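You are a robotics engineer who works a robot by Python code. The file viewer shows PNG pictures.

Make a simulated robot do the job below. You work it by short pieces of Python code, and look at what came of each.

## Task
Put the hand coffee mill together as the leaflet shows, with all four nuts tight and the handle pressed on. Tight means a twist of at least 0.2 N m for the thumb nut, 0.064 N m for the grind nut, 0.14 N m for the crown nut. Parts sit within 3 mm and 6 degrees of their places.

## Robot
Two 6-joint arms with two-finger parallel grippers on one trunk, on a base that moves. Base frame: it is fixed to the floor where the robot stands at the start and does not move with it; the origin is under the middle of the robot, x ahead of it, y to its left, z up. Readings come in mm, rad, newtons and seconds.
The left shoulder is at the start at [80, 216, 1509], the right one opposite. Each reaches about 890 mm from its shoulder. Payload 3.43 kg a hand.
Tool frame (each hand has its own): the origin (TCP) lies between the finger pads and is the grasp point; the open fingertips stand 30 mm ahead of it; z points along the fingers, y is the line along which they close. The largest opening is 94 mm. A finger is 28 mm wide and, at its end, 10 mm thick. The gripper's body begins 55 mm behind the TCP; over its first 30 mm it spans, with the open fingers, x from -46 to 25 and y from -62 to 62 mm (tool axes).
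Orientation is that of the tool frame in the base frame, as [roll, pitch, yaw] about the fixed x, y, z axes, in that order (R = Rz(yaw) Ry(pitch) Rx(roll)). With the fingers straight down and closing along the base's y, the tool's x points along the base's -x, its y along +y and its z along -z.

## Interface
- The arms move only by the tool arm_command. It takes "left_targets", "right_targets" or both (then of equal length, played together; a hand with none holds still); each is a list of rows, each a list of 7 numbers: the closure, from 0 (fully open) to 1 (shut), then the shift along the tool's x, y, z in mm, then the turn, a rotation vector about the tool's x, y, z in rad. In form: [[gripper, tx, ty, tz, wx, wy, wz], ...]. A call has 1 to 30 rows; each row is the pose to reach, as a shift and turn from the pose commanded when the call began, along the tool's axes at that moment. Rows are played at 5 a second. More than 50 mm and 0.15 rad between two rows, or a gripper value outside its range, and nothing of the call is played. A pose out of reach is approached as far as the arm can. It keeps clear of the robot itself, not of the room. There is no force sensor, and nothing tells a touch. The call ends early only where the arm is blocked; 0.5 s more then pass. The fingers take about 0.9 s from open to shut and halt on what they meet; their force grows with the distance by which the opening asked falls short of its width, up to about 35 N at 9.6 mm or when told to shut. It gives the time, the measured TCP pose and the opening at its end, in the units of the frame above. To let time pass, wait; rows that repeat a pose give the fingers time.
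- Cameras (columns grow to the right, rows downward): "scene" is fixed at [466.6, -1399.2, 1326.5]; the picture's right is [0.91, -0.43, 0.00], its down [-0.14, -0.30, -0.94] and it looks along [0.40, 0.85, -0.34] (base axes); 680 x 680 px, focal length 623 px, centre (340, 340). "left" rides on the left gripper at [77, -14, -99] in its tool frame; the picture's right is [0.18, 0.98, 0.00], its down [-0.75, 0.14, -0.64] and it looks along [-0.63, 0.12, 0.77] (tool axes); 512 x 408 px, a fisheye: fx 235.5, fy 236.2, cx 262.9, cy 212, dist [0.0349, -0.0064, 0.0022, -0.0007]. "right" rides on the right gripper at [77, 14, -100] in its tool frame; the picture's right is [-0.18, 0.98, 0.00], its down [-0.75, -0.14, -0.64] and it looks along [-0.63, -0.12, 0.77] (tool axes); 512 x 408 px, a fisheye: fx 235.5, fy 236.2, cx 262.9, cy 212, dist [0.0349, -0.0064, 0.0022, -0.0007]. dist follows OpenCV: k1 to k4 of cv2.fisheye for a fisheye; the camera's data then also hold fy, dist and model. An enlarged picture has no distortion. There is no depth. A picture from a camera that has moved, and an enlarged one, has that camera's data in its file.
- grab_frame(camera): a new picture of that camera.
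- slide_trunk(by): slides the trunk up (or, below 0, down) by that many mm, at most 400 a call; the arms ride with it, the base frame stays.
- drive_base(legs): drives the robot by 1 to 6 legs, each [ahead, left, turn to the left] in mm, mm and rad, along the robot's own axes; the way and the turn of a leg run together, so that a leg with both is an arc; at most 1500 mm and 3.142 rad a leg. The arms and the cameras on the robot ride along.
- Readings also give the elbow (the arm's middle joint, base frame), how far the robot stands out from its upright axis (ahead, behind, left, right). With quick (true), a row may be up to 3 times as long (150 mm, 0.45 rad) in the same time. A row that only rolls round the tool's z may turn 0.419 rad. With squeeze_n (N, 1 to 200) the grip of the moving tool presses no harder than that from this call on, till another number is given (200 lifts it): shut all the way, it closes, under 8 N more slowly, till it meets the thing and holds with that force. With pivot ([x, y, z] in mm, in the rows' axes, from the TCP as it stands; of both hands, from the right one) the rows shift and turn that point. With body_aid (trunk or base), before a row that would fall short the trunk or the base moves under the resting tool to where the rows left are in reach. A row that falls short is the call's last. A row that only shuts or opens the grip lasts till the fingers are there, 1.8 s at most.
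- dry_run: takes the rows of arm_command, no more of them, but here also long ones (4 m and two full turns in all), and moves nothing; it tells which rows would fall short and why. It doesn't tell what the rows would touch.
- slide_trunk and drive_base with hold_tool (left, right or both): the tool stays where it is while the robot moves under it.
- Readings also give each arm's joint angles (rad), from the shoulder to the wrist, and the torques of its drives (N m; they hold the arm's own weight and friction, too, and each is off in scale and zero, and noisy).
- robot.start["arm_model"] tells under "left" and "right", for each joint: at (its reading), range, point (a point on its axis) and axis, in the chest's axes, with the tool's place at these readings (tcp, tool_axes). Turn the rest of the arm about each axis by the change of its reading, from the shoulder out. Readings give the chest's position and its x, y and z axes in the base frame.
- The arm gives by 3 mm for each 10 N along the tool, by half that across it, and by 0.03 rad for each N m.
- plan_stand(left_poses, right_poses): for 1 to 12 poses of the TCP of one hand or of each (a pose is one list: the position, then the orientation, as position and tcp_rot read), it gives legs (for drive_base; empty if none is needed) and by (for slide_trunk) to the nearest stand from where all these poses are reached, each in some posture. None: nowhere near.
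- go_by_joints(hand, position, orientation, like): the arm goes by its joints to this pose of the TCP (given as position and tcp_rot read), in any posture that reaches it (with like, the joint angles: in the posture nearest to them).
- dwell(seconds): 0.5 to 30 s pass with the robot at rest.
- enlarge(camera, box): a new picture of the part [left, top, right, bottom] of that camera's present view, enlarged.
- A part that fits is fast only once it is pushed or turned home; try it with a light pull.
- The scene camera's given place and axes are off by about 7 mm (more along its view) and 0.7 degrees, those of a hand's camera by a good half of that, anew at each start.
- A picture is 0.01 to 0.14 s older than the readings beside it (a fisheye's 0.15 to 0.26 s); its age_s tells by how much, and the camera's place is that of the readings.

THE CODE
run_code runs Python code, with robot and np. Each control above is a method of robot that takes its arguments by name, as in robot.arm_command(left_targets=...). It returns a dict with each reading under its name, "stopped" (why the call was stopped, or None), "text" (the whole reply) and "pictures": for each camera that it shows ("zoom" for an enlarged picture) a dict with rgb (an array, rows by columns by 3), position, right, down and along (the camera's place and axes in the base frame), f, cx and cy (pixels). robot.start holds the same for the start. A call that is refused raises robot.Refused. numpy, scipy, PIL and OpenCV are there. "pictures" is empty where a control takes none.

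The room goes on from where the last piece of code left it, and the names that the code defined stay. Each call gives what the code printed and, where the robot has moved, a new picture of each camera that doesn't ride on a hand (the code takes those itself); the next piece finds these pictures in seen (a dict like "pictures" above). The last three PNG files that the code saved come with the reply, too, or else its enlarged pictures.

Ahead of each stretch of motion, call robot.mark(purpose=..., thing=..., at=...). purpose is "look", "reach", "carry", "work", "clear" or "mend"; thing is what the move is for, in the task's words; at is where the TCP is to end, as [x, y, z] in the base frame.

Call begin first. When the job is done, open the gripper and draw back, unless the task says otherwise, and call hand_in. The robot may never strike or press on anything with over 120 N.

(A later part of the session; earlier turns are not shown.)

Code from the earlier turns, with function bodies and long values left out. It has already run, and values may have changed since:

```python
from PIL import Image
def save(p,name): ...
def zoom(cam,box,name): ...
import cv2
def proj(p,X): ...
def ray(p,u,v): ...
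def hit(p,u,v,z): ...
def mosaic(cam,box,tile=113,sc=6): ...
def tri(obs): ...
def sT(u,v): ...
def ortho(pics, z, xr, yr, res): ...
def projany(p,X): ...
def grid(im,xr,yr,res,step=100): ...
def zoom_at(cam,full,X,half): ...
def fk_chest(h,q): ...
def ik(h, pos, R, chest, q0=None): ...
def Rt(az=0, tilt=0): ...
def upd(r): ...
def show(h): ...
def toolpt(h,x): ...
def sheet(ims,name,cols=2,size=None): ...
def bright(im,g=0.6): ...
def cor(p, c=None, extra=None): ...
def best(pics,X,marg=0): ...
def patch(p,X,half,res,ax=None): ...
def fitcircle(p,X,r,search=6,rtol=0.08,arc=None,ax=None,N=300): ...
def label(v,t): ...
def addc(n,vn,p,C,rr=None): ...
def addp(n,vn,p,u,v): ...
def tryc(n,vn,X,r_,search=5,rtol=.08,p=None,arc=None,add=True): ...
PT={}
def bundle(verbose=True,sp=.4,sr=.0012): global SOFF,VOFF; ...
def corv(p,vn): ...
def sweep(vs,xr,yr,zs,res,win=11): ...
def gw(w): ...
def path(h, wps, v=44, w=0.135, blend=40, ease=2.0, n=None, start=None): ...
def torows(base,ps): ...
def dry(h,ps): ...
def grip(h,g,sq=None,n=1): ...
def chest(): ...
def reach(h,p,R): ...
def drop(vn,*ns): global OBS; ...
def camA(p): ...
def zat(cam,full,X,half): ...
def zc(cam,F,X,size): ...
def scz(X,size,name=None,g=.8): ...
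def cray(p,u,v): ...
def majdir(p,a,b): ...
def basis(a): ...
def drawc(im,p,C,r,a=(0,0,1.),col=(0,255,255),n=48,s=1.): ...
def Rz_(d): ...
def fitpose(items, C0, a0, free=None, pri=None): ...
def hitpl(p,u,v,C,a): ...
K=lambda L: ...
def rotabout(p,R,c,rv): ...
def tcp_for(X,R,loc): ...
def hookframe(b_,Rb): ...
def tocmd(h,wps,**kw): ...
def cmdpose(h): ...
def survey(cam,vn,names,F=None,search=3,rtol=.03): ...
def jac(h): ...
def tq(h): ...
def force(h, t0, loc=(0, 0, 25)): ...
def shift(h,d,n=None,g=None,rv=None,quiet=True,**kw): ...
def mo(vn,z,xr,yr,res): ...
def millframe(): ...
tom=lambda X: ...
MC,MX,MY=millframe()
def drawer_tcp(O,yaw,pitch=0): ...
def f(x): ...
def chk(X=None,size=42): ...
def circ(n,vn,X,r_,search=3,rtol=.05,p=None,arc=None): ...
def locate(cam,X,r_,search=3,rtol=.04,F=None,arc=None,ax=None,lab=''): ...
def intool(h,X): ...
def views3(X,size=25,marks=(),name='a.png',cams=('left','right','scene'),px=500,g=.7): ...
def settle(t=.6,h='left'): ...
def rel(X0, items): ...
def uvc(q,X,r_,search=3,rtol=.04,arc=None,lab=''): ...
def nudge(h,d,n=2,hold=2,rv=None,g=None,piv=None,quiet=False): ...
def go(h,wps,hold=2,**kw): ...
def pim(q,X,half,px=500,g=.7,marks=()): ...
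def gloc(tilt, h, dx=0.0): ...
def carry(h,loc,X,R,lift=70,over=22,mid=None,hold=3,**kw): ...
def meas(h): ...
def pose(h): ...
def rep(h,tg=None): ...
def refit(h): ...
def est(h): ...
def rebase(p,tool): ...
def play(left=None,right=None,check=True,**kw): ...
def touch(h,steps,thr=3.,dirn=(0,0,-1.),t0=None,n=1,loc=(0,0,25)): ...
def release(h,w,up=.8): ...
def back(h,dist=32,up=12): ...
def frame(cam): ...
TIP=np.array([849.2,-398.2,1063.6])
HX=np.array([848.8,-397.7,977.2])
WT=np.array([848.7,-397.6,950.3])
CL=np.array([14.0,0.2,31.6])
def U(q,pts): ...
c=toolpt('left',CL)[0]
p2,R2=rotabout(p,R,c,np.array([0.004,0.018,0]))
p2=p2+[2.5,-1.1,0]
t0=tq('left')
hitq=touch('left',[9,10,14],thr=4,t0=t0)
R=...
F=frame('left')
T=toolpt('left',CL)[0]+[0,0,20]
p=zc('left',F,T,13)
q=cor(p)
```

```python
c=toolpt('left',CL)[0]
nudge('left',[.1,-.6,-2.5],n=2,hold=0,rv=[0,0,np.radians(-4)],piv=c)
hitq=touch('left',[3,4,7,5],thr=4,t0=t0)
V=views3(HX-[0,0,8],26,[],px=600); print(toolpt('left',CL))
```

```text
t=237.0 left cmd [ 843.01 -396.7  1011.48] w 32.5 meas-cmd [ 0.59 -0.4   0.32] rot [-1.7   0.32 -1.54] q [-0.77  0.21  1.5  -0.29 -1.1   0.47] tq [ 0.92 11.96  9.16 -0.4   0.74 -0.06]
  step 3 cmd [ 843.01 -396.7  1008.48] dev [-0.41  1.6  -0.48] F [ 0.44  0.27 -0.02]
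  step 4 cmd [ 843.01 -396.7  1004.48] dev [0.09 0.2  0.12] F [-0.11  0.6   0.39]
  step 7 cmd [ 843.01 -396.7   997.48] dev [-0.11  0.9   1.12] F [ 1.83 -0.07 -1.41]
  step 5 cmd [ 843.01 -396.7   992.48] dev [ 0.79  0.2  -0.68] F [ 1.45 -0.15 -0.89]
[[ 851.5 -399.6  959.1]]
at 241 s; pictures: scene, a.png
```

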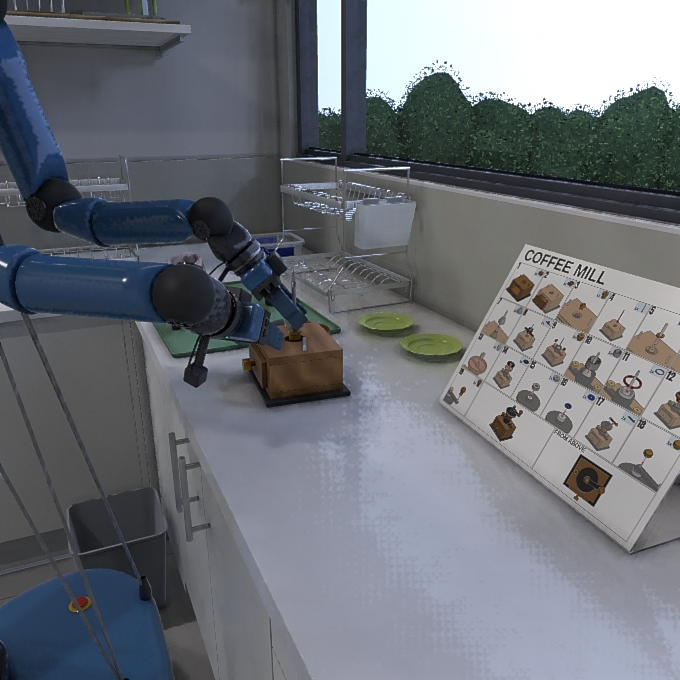

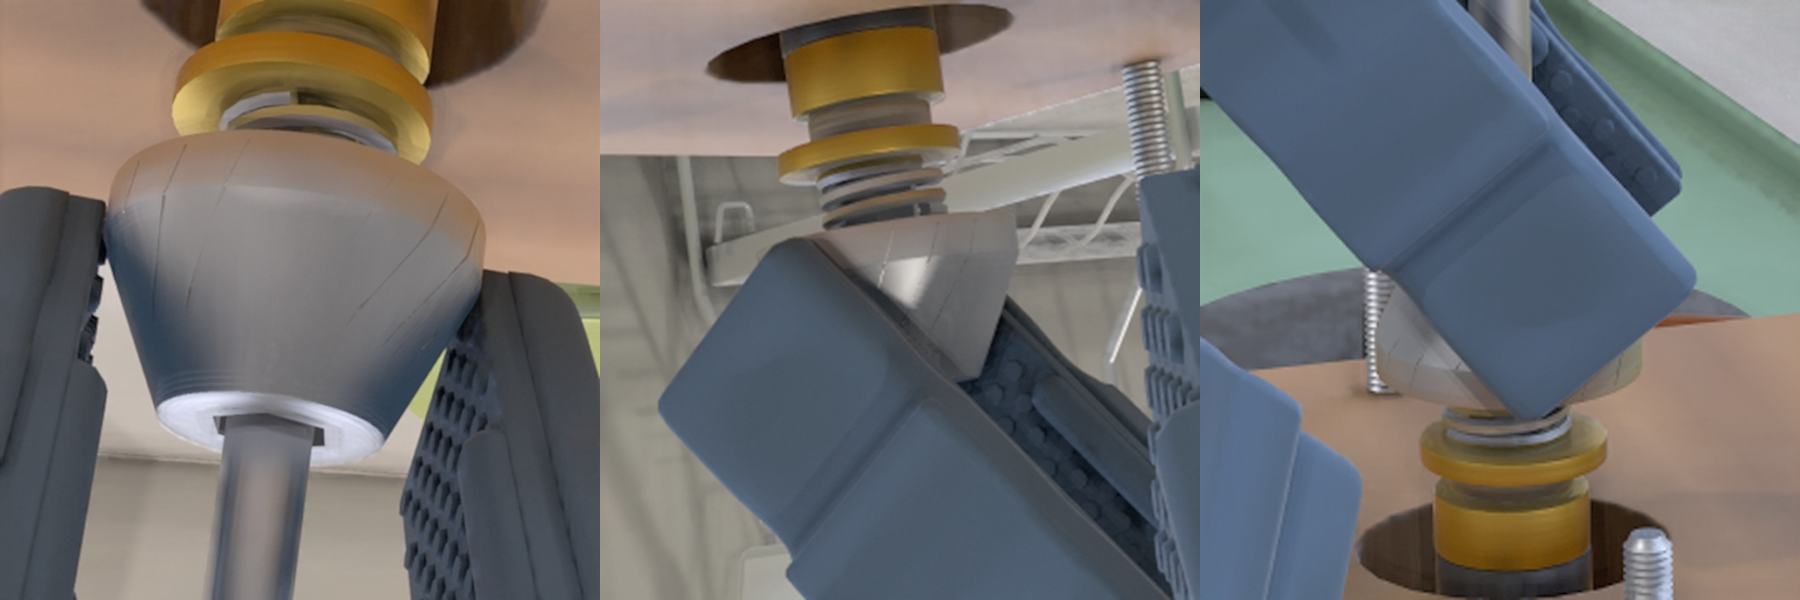

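```python
touch('left',[1.2],thr=3,t0=t0)
robot.mark(purpose='clear',thing='cone burr',at=back('left').round().tolist())
release('left',46,up=.3)
RG=Rt(0,40)
HL=gloc(40,12)
Xh=np.array([985.1,86.6,868.+12])
tg=tcp_for(Xh,RG,HL); print(HL,tg)
hov=tg+[-12,0,45]
b=back('left',36,14); p,R=pose('left')
robot.mark(purpose='reach',thing='black housing',at=hov.round().tolist())
go('left',[(b,R,gw(46)),(b+[-4,60,30],Rt(-16,40),gw(52)),((hov+[-30,-90,45]),Rt(-4,40),gw(84)),(hov,RG,gw(84))],hold=3)
F=frame('left'); ims=[]
C1=locate('left',PT['housing'],30,F=F,rtol=.02)
E1=locate('left',PT['earR'],3.5,F=F,rtol=.1); E2=locate('left',[986,152,862.],3.5,F=F,rtol=.1)
sheet(ims,'c.png',3)
p=zc('left',F,PT['housing']-[0,0,18],85)
sheet([cv2.resize(bright(p['rgb'],.55),(800,800),interpolation=cv2.INTER_CUBIC),bright(F['rgb'],.7)],'a.png',2)
V=views3(WT+[0,0,15],32,[],cams=('right','scene'),name='b.png')
```

```text
step 1.2 cmd [ 843.01 -396.7   991.28] dev [0.29 0.2  1.02] F [0.7  1.35 1.3 ]
[ 5.17  0.   22.17] [974.81  86.6  900.3 ]
t=246.2 left cmd [962.81  86.6  945.3 ] w 84.5 meas-cmd [-0.11 -0.8  -0.8 ] rot [-1.99  2.13  1.93] q [ 0.32  0.26  1.22  0.27 -0.83 -0.43] tq [ 0.19 12.2   8.62  0.14  0.67  0.06]
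at 246 s; pictures: scene, c.png, a.png, b.png
```

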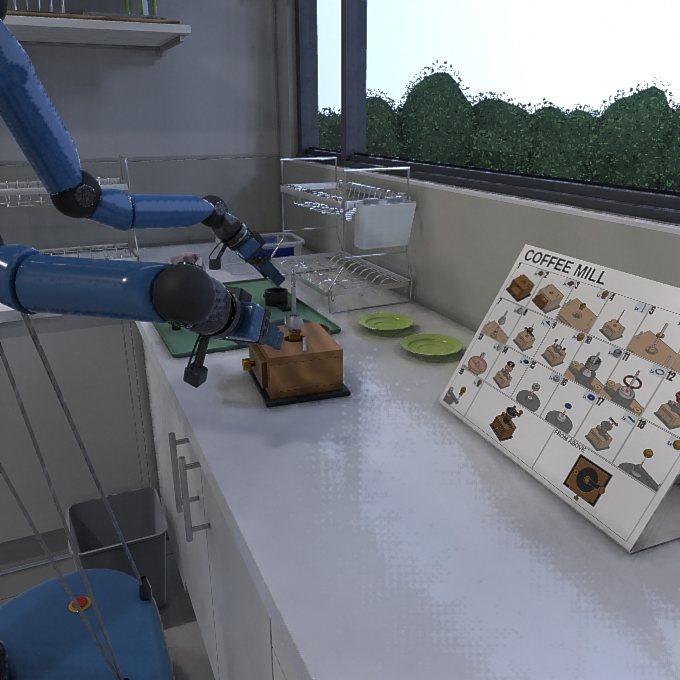

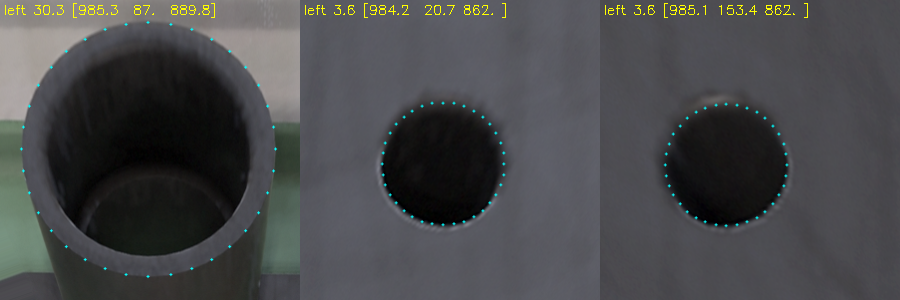

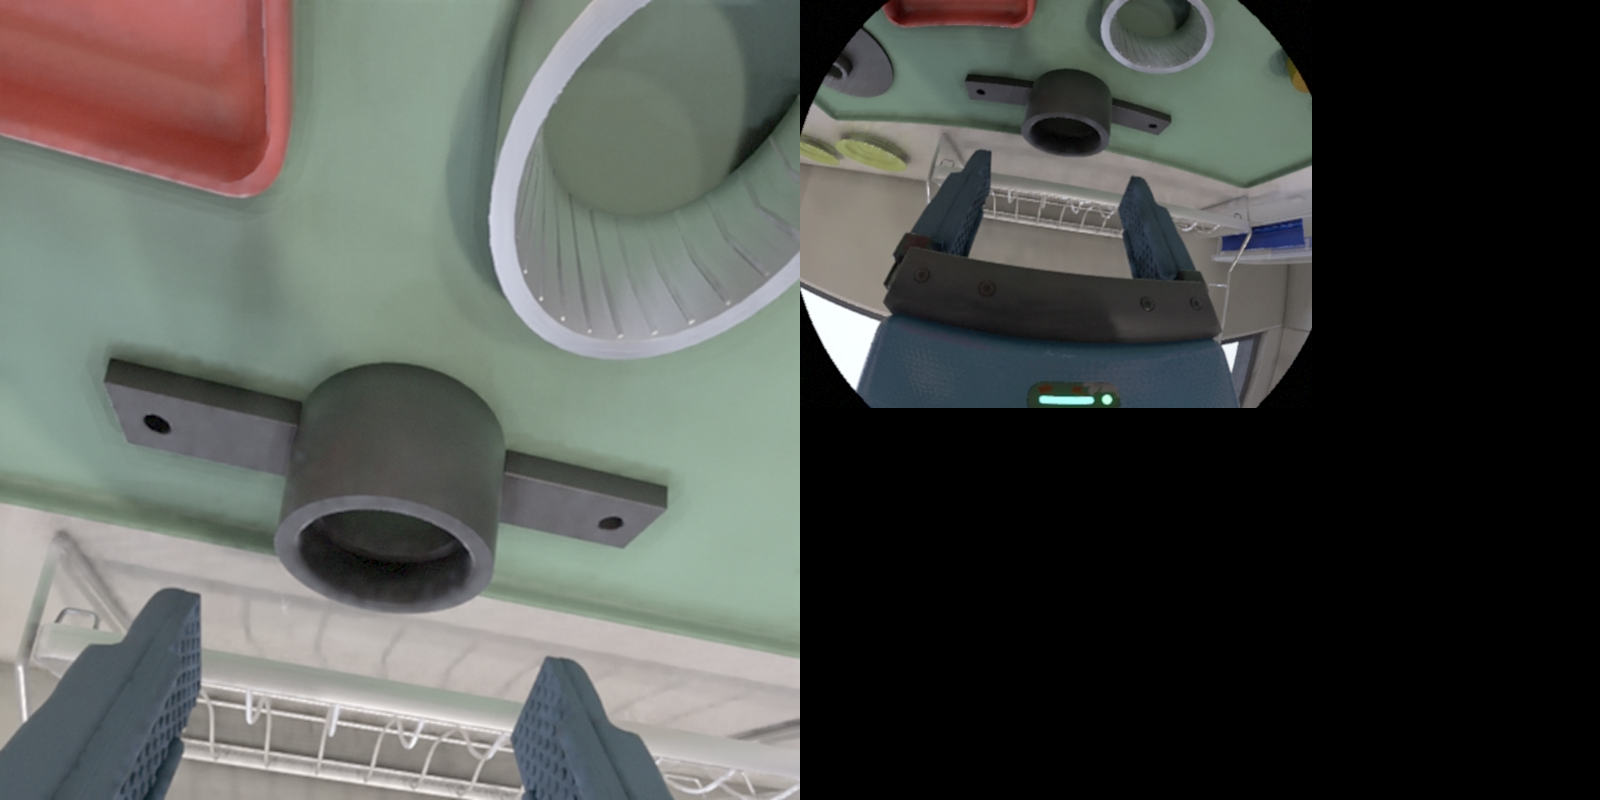

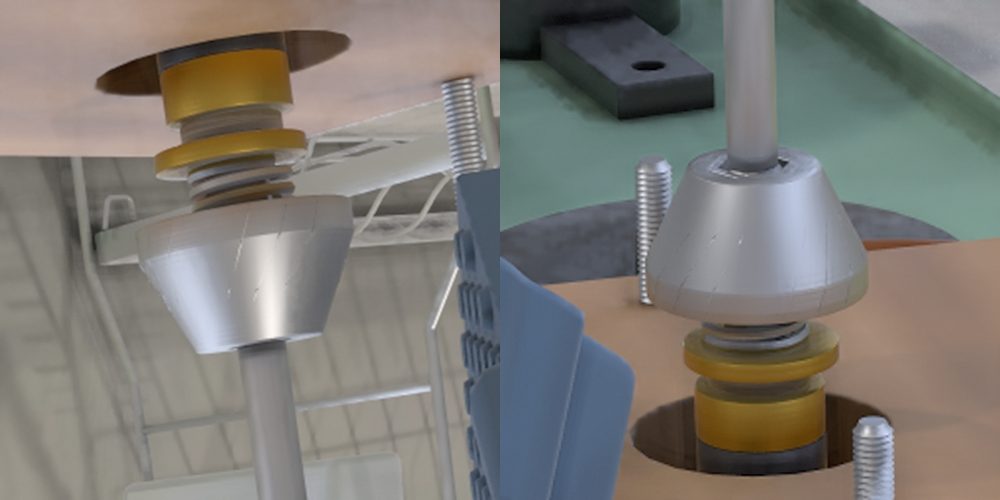

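```python
Xh=np.array([984.6,87.0,880.]); tg=tcp_for(Xh,RG,HL)
robot.mark(purpose='reach',thing='black housing',at=tg.round().tolist())
go('left',[(tg+[-2,0,18],RG,gw(80)),(tg,RG,gw(76))],v=24,hold=1)
grip('left',1.,sq=25)
settle(.5)
F=frame('left'); ims=[]
C1=locate('left',PT['housing'],30,F=F,rtol=.02)
E1=locate('left',[984.2,20.7,862],3.5,F=F,rtol=.1); E2=locate('left',[985.1,153.4,862.],3.5,F=F,rtol=.1)
sheet(ims,'c.png',3)
p=zc('left',F,PT['housing']-[0,0,18],85); HOU0=cor(p)
sheet([cv2.resize(bright(p['rgb'],.55),(900,900),interpolation=cv2.INTER_CUBIC)],'a.png',1)
print(intool('left',C1),intool('left',E1),intool('left',E2))
```

```text
t=247.8 left cmd [974.31  87.   900.3 ] w 76.5 meas-cmd [ 0.39  1.2  -0.9 ] rot [4.28 0.13 3.  ] q [ 0.32  0.35  0.95  0.33 -0.64 -0.51] tq [ 0.43 13.74  7.69  0.19  0.66 -0.02]
t=250.4 left cmd [974.31  87.   900.3 ] w 59.8 meas-cmd [ 0.29  1.4  -1.1 ] rot [0.45 2.13 0.97] q [ 0.32  0.35  0.94  0.34 -0.64 -0.52] tq [ 0.83 14.85  7.83  0.32  0.73 -0.07]
t=251.2 left cmd [974.31  87.   900.3 ] w 59.8 meas-cmd [ 0.39  1.5  -1.1 ] rot [0.45 2.13 0.97] q [ 0.32  0.35  0.94  0.34 -0.65 -0.52] tq [ 0.68 13.91  8.64  0.39  0.93 -0.15]
[-4.06  0.15 17.08] [ 15.45 -66.61  37.04] [15.05 66.83 37.37]
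at 255 s; pictures: scene, c.png, a.png
```

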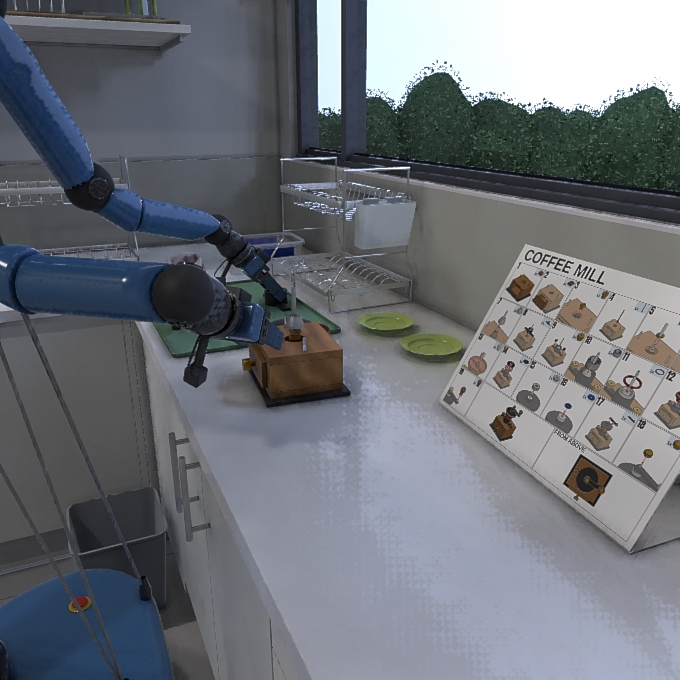

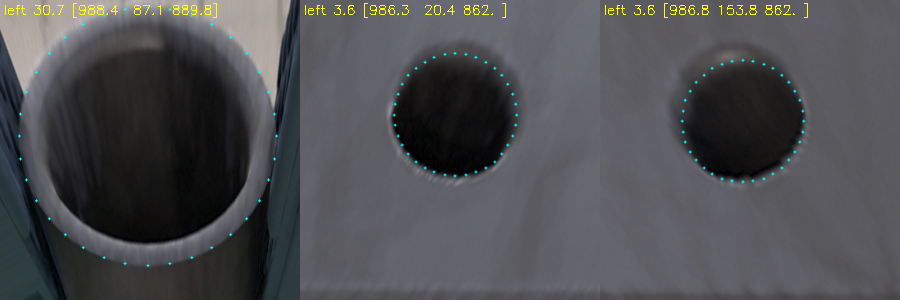

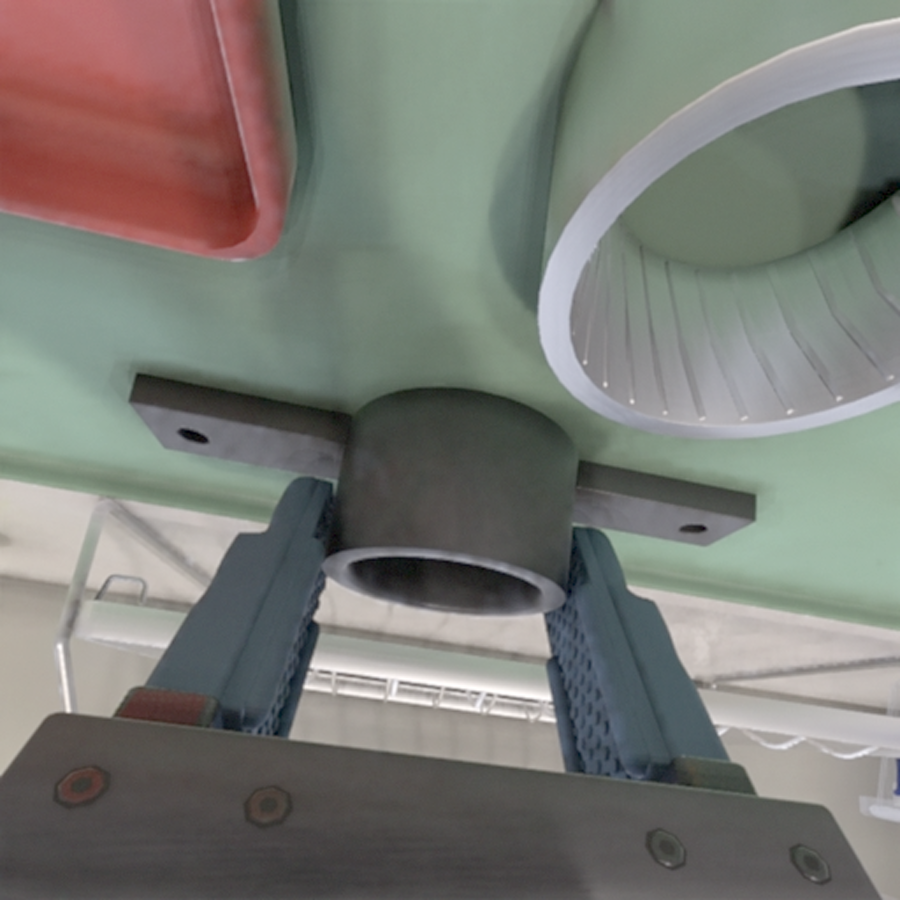

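```python
HL=intool('left',[985.2,87.1,854.5]); print(HL)
RP=Rt(-6.45,40)
AX=np.array([850.2,-398.6,0])
p,R=pose('left')
top=tcp_for(AX+[0,0,1076],RP,HL); tg=tcp_for(AX+[0,0,984],RP,HL); print(top,tg, reach('left',top,RP))
robot.mark(purpose='carry',thing='black housing',at=tg.round().tolist())
go('left',[(p+[-8,0,70],R),([880,-150,1100],Rt(-3,40)),(top+[0,45,8],RP),(top,RP),(top-[0,0,30],RP),(tg,RP)],blend=18,hold=3)
S1,S2=PT['stud1'],PT['stud2']
V=views3(np.array([848.7,-397.6,975]),90,[(S1,3),(S2,3)],px=600)
```

```text
[21.1   0.1  42.09]
[ 839.37 -397.48 1121.8 ] [ 839.37 -397.48 1029.8 ] (array([-0.83,  0.3 ,  0.  ,  1.72, -0.44, -1.47,  0.64]), 0.0)
t=259.9 left cmd [ 839.37 -397.48 1029.8 ] w 59.8 meas-cmd [-0.67  0.88  0.7 ] rot [-3.48  0.52  2.03] q [-0.83  0.24  1.51 -0.47 -1.23  0.77] tq [ 0.69 13.91 10.35 -0.99  0.99 -0.04]
at 260 s; pictures: scene, a.png
```

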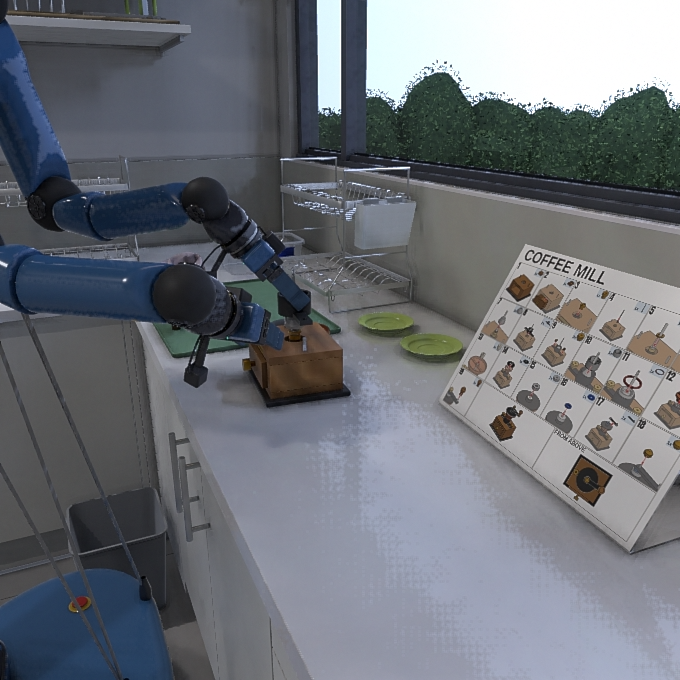

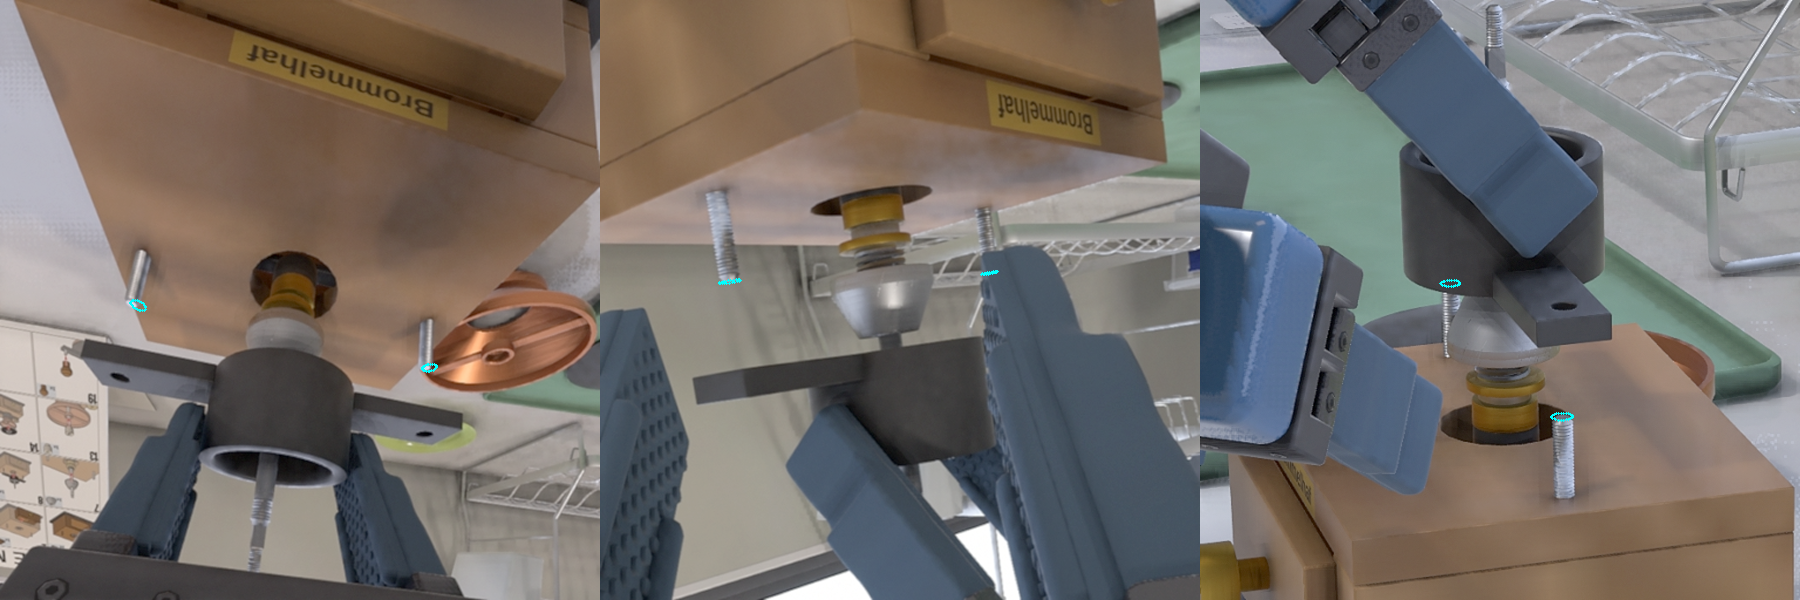

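```python
t0=tq('left'); p,R=pose('left')
go('left',[(p+[0,0,-20],R)],v=12,hold=3); print(force('left',t0))
Fl=frame('left'); Fr=frame('right'); o=[]; Q={}
for nm,cam,F_,X in[('l1','left',Fl,S1),('l2','left',Fl,S2),('r2','right',Fr,S2),('s2','scene',None,S2)]:
    X=X+[0,0,2]; p=scz(X,20) if cam=='scene' else zc(cam,F_,X,20); q=cor(p); q['s']=600/p['rgb'].shape[0]; Q[nm]=q
    o.append(cv2.resize(bright(p['rgb'],.6),(600,600),interpolation=cv2.INTER_CUBIC))
sheet(o,'a.png',2)
```

```text
t=261.9 left cmd [ 839.37 -397.48 1009.8 ] w 59.8 meas-cmd [1.73 1.48 0.5 ] rot [-4.24  0.6   1.39] q [-0.83  0.24  1.44 -0.48 -1.17  0.8 ] tq [ 0.46 14.19 10.43 -1.02  0.97  0.  ]
[ 0.61 -0.14 -0.73]
at 262 s; pictures: scene, a.png
```

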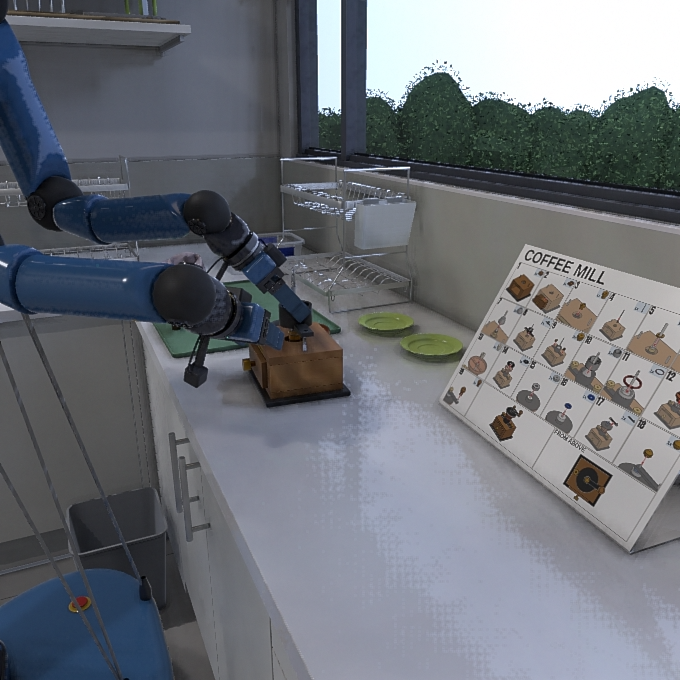

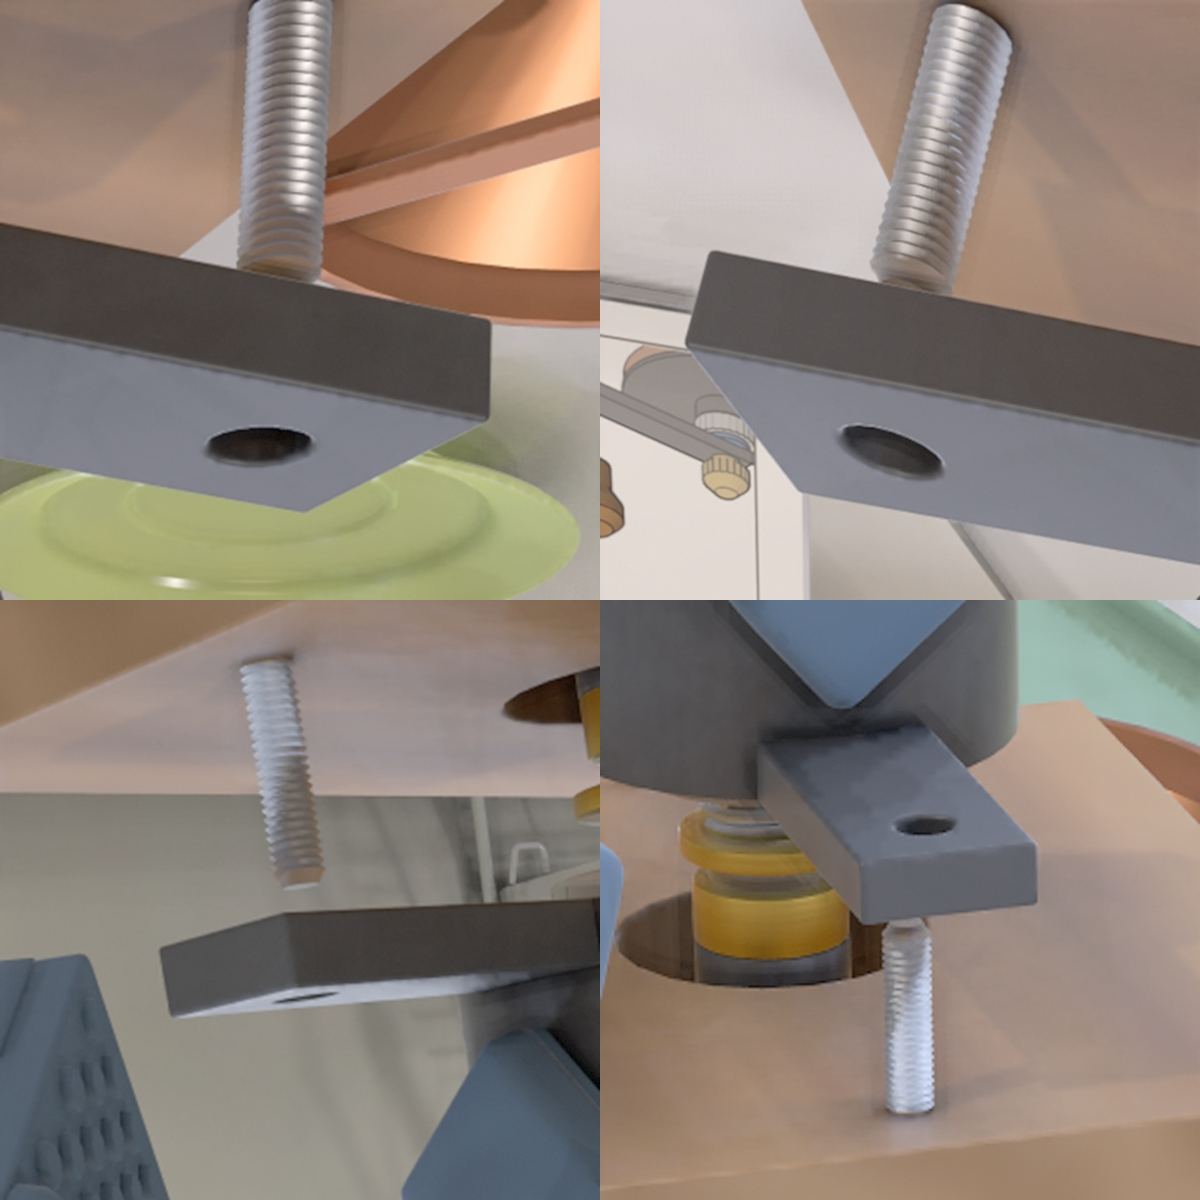

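```python
d2=rel(S2,[(Q['l2'],(308,292),(292,451),8),(Q['r2'],(300,285),(306,397),8),(Q['s2'],(306,323),(325,225),8)])
def relz(X0,q,ut,up,dz):
    s=q['s']; dt=ray(q,ut[0]/s,ut[1]/s); o=np.array(X0,float)-dt*np.linalg.norm(np.array(X0)-q['position']); d=ray(q,up[0]/s,up[1]/s); return o+d*(X0[2]+dz-o[2])/d[2]-X0
for dz in(d2[2]-.5,d2[2],d2[2]+.5):
    print(dz,relz(S1,Q['l1'],(278,282),(260,445),8+dz),relz(S2,Q['l2'],(308,292),(292,451),8+dz))
print(MX,MY)
```

```text
offset [2.79 0.25 3.94] res [0.07, 0.11, 0.1]
3.441932897941115 [ 4.04  1.04 11.44] [ 3.78 -0.37 11.44]
3.941932897941115 [ 2.91  0.52 11.94] [ 2.77  0.18 11.94]
4.441932897941115 [ 1.78 -0.   12.44] [ 1.76  0.74 12.44]
[ 0.99 -0.12  0.  ] [0.12 0.99 0.  ]
at 262 s; pictures: none, as the robot has not moved
```

```python
nudge('left',[-2.3,-.1,-2.5],n=2,hold=2)
def earviews(dz=2):
    Fl=frame('left'); Fr=frame('right'); o=[]; Q={}
    for nm,cam,F_,X in[('l1','left',Fl,S1),('l2','left',Fl,S2),('r2','right',Fr,S2),('s2','scene',None,S2)]:
        X=X+[0,0,dz]; p=scz(X,20) if cam=='scene' else zc(cam,F_,X,20); q=cor(p); q['s']=600/p['rgb'].shape[0]; Q[nm]=q
        o.append(cv2.resize(bright(p['rgb'],.6),(600,600),interpolation=cv2.INTER_CUBIC))
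    sheet(o,'a.png',2); return Q
Q=earviews(); print(force('left',t0))
```

```text
t=262.8 left cmd [ 837.07 -397.58 1007.3 ] w 59.8 meas-cmd [-0.77  0.48 -0.1 ] rot [-4.24  0.6   1.39] q [-0.84  0.24  1.44 -0.48 -1.17  0.81] tq [ 0.36 14.82 10.24 -1.    0.9  -0.02]
[ 0.98 -0.21 -1.04]
at 263 s; pictures: scene, a.png
```

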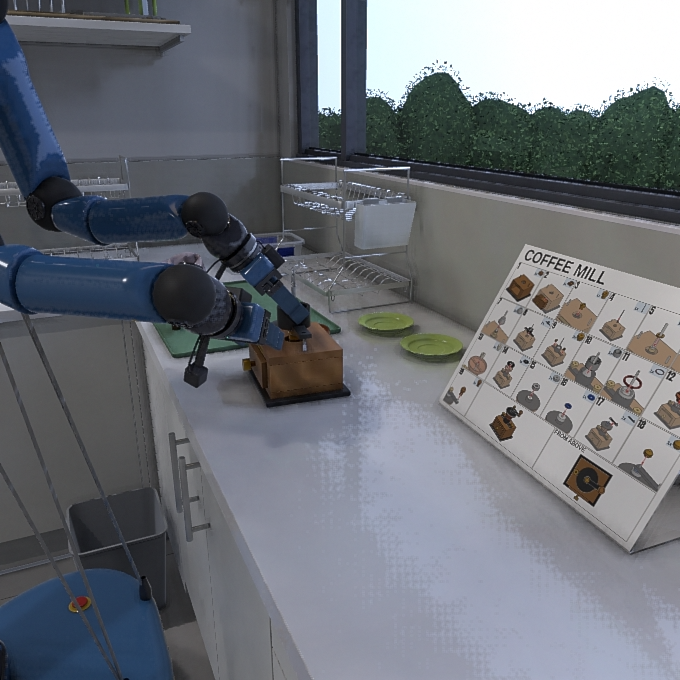

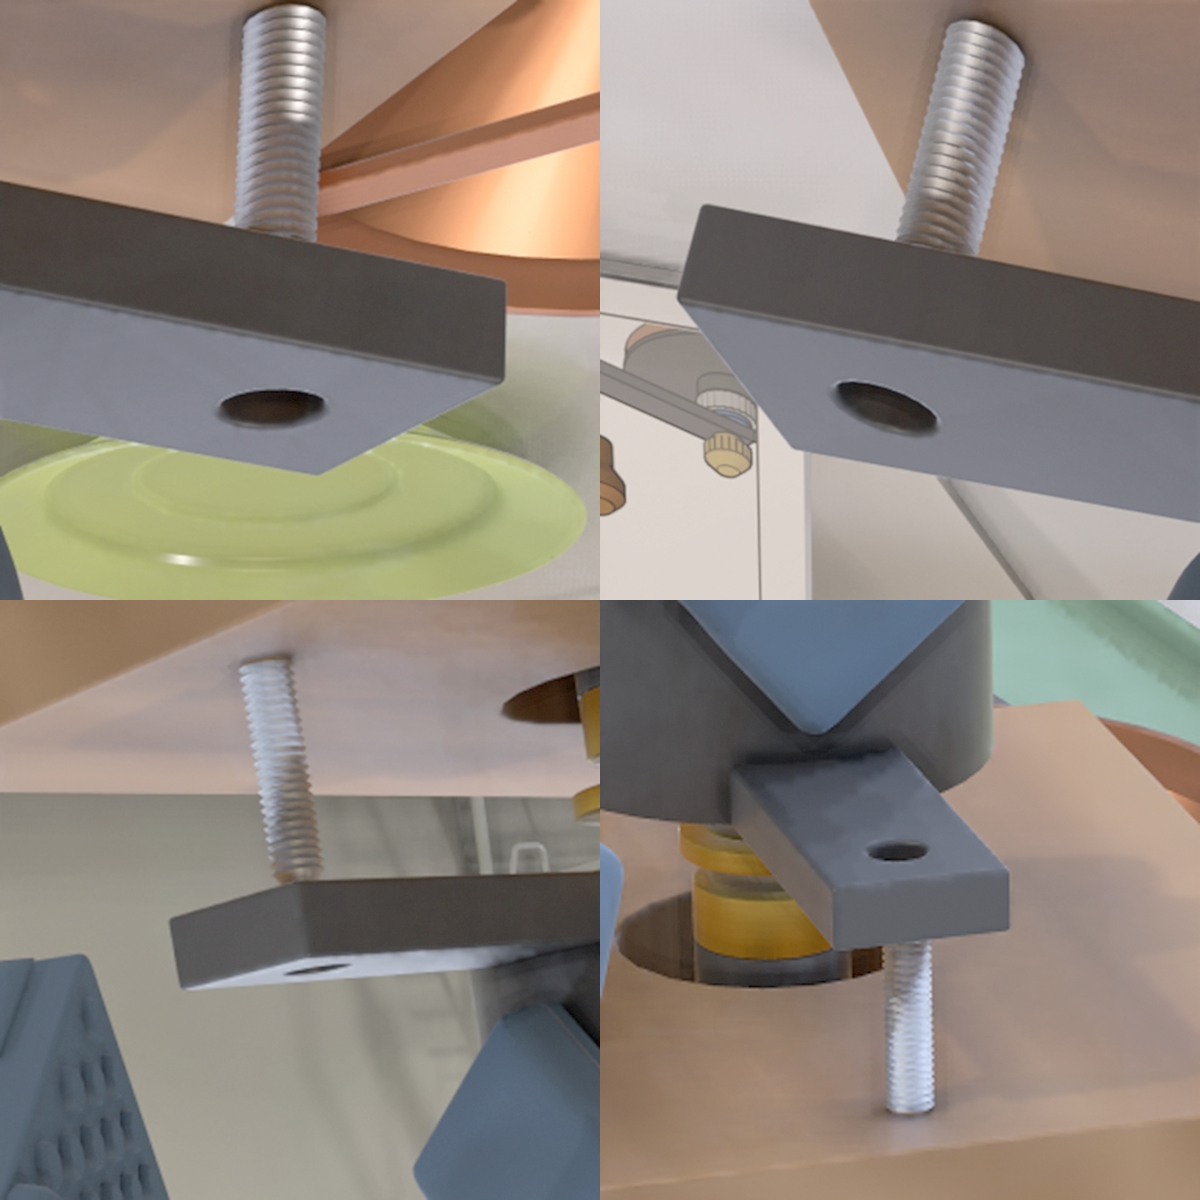

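```python
d2=rel(S2,[(Q['r2'],(299,285),(316,369),8),(Q['s2'],(306,323),(298,251),8),(Q['l2'],(324,293),(287,407),8)])
print(relz(S1,Q['l1'],(273,279),(272,409),8+d2[2]))
shift('left',[-d2[0]*.6,-d2[1]*.6,-1.5],n=1)
hitq=touch('left',[2.5,4],thr=4,t0=t0)
Q=earviews(-3)
```

```text
offset [-0.83 -0.31  1.64] res [0.37, 0.22, 0.58]
[1.8  1.18 9.64]
  step 2.5 cmd [ 837.56 -397.39 1003.3 ] dev [ 0.04  0.39 -1.2 ] F [ 0.93 -0.33 -0.87]
  step 4 cmd [ 837.56 -397.39  999.3 ] dev [-0.16  0.49  0.1 ] F [ 0.63 -0.25 -0.06]
at 266 s; pictures: scene, a.png
```

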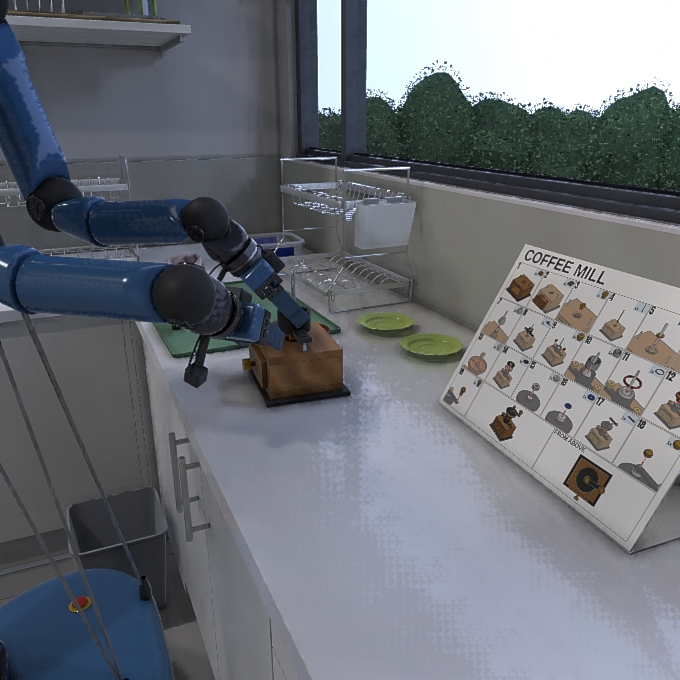

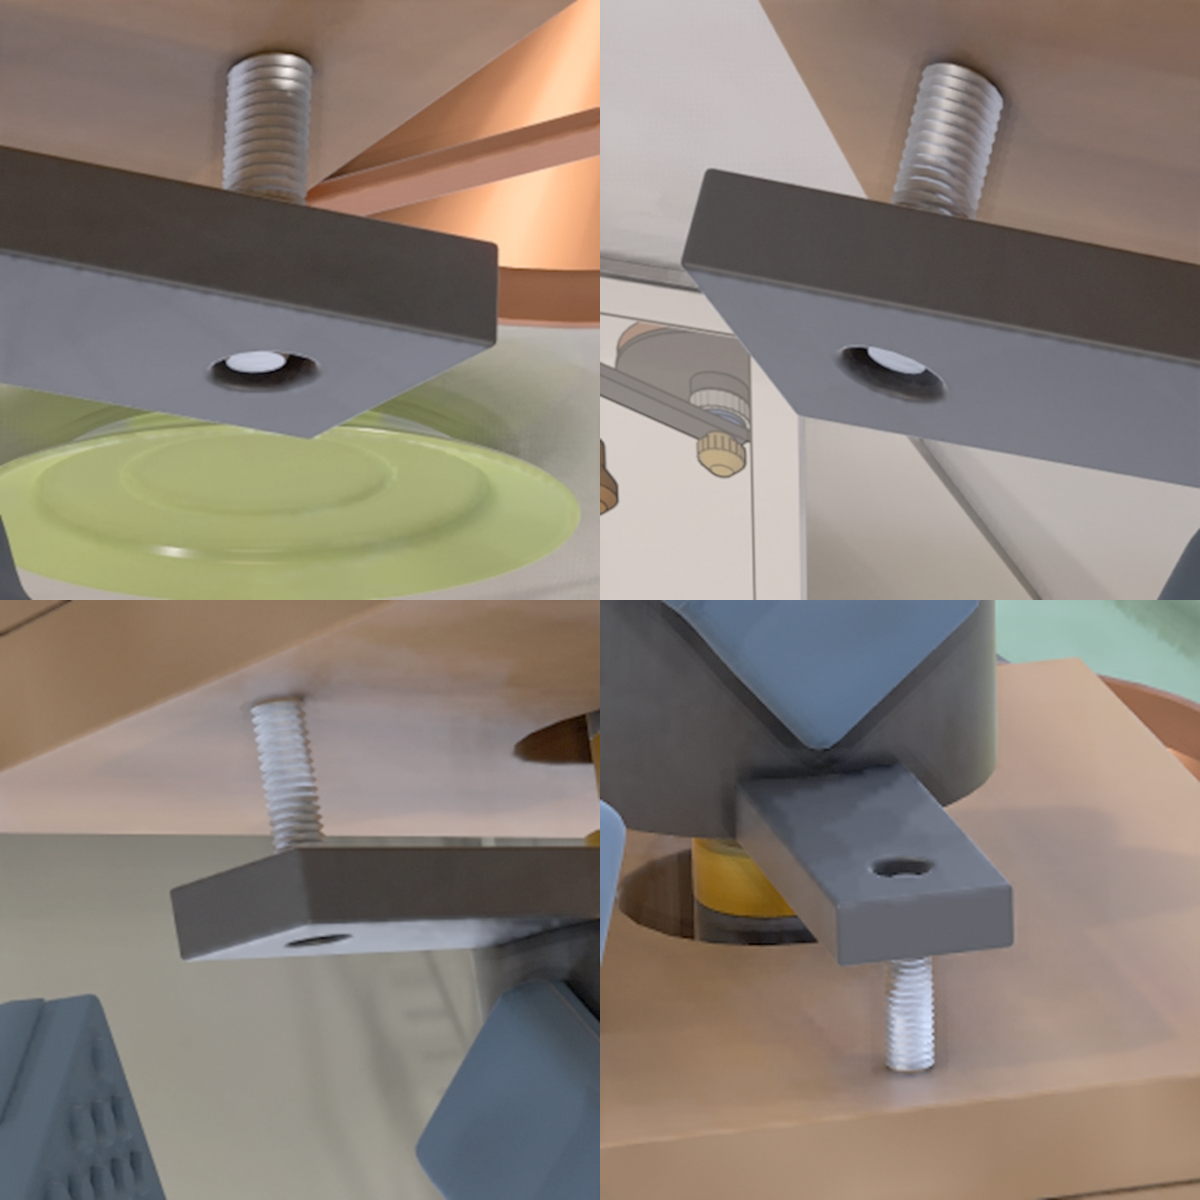

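```python
shift('left',[.3,-.1,-8],n=2)
hitq=touch('left',[7,2,1.2],thr=3.5,t0=t0)
Q=earviews(-10)
```

```text
step 7 cmd [ 837.86 -397.49  984.3 ] dev [-0.26  1.09 -0.4 ] F [ 0.14 -0.59  0.51]
  step 2 cmd [ 837.86 -397.49  982.3 ] dev [-0.96  1.69  1.7 ] F [ 0.9  -0.88 -0.11]
  step 1.2 cmd [ 837.86 -397.49  981.1 ] dev [-1.06  0.39  1.9 ] F [1.36 0.59 2.27]
at 270 s; pictures: scene, a.png
```

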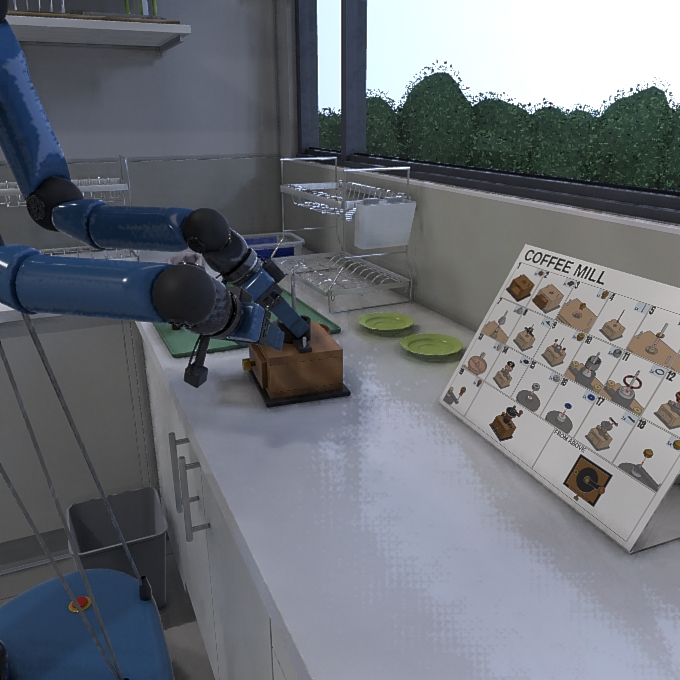

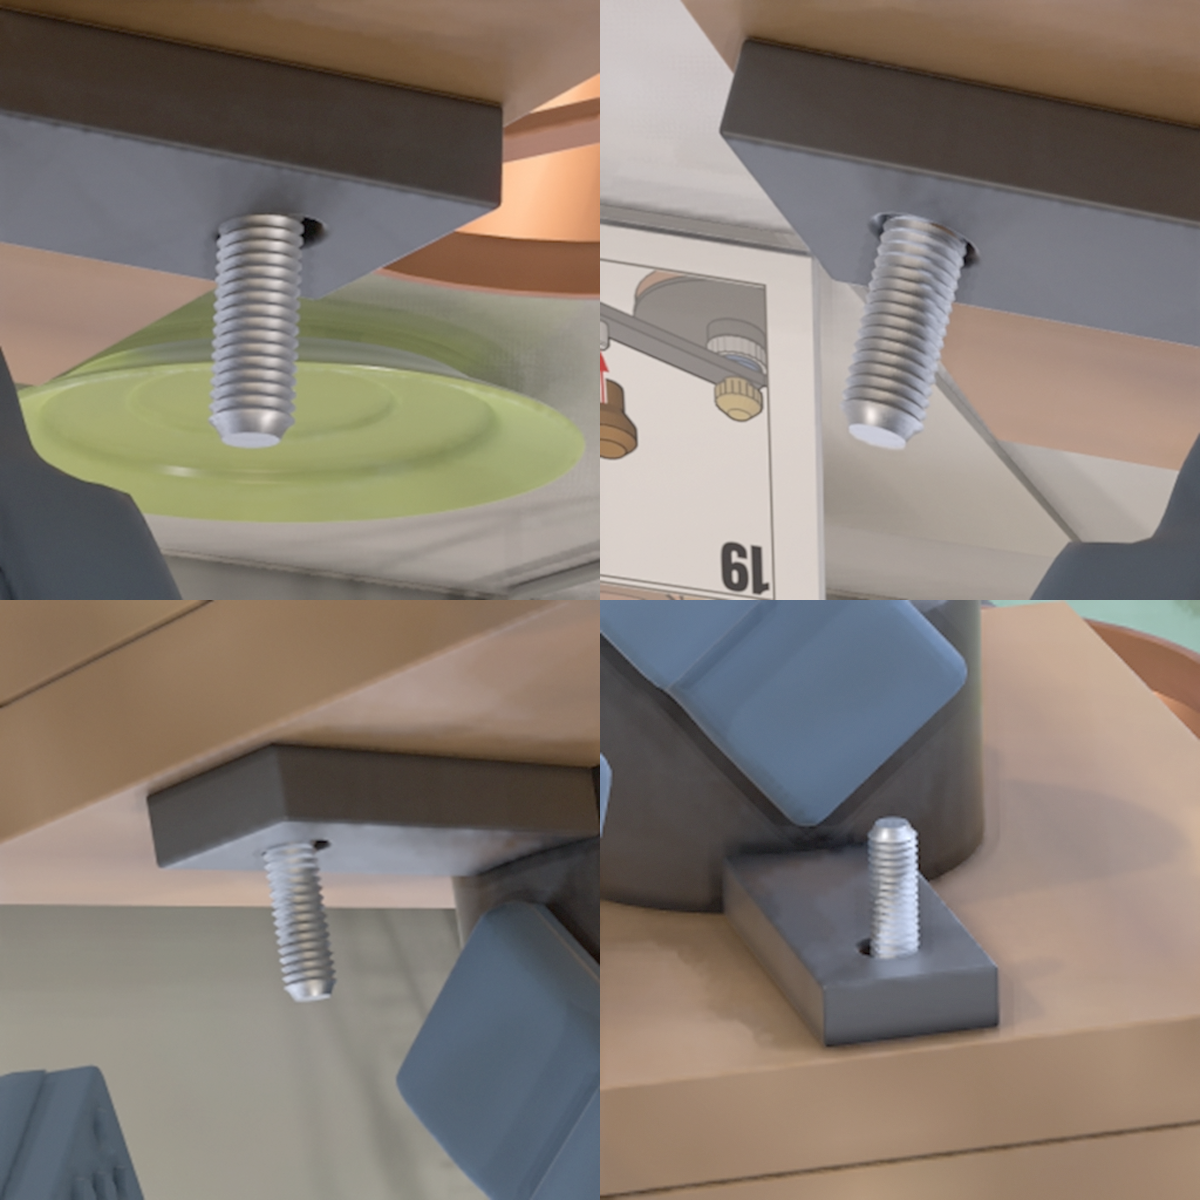

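```python
for j in robot.start['arm_model']['left']['joints'] if 'joints' in robot.start['arm_model']['left'] else [robot.start['arm_model']['left']]: print(j)
def toolgrid(h,q,im,s,pts,col=(0,255,255)):
    for u in projany(q,toolpt(h,pts))*s:
        if abs(u).max()<5000: cv2.circle(im,(int(u[0]),int(u[1])),1,col,-1)
def boxpts(x,y,z,n=20):
    P=[]
    for a in x:
        for b in y: P+=[[a,b,t] for t in np.linspace(*z,n)]
    for a in x:
        for c in z: P+=[[a,t,c] for t in np.linspace(*y,2*n)]
    for b in y:
        for c in z: P+=[[t,b,c] for t in np.linspace(*x,n)]
    return np.array(P,float)
o=[]
for h in('left','right'):
    X=toolpt(h,[10,0,-70])[0]; p=scz(X,115); q=cor(p); im=cv2.resize(bright(p['rgb'],.6),(900,900),interpolation=cv2.INTER_CUBIC); s=900/p['rgb'].shape[0]
    toolgrid(h,q,im,s,boxpts((-46,25),(-62,62),(-85,-55))); toolgrid(h,q,im,s,[[77,-14 if h=='left' else 14,-99]],(255,0,0)); o.append(im)
sheet(o,'a.png',2)
Fr=frame('right'); X=toolpt('left',[10,0,-70])[0]
Image.fromarray(cv2.resize(bright(Fr['rgb'],.6),None,fx=2,fy=2,interpolation=cv2.INTER_CUBIC)).save('b.png')
```

```text
{'at': [0.12339, 0.46496, 0.0, 1.54723, 0.0, -2.0101, -0.12339], 'range': [[-1.8675, 1.8675], [-1.15192, 2.16421], [0.0, 0.0], [0.03491, 2.56563], [-2.86234, 2.86234], [-2.00713, 2.00713], [-3.00197, 3.00197]], 'point': [[79.6, 215.6, 102.1], [79.7, 215.6, 0.2], [128.1, 221.6, -96.9], [273.8, 239.7, -307.1], [380.7, 252.9, -297.1], [574.4, 277.0, -204.8], [574.6, 277.0, -274.8]], 'axis': [[-0.0002, 0.0, 1.0], [0.1231, -0.9924, 0.0], [0.0, 0.0, 0.0], [0.1231, -0.9924, 0.0], [-0.8972, -0.1113, -0.4274], [0.1231, -0.9924, 0.0], [-0.0023, -0.0003, 1.0]], 'slides': [False, False, False, False, False, False, False], 'tcp': [574.9, 277.0, -409.8], 'tool_axes': [[-1.0, 0.0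, -0.0023], [0.0, 1.0, 0.0003], [0.0023, 0.0003, -1.0]]}
at 270 s; pictures: a.png, b.png
```

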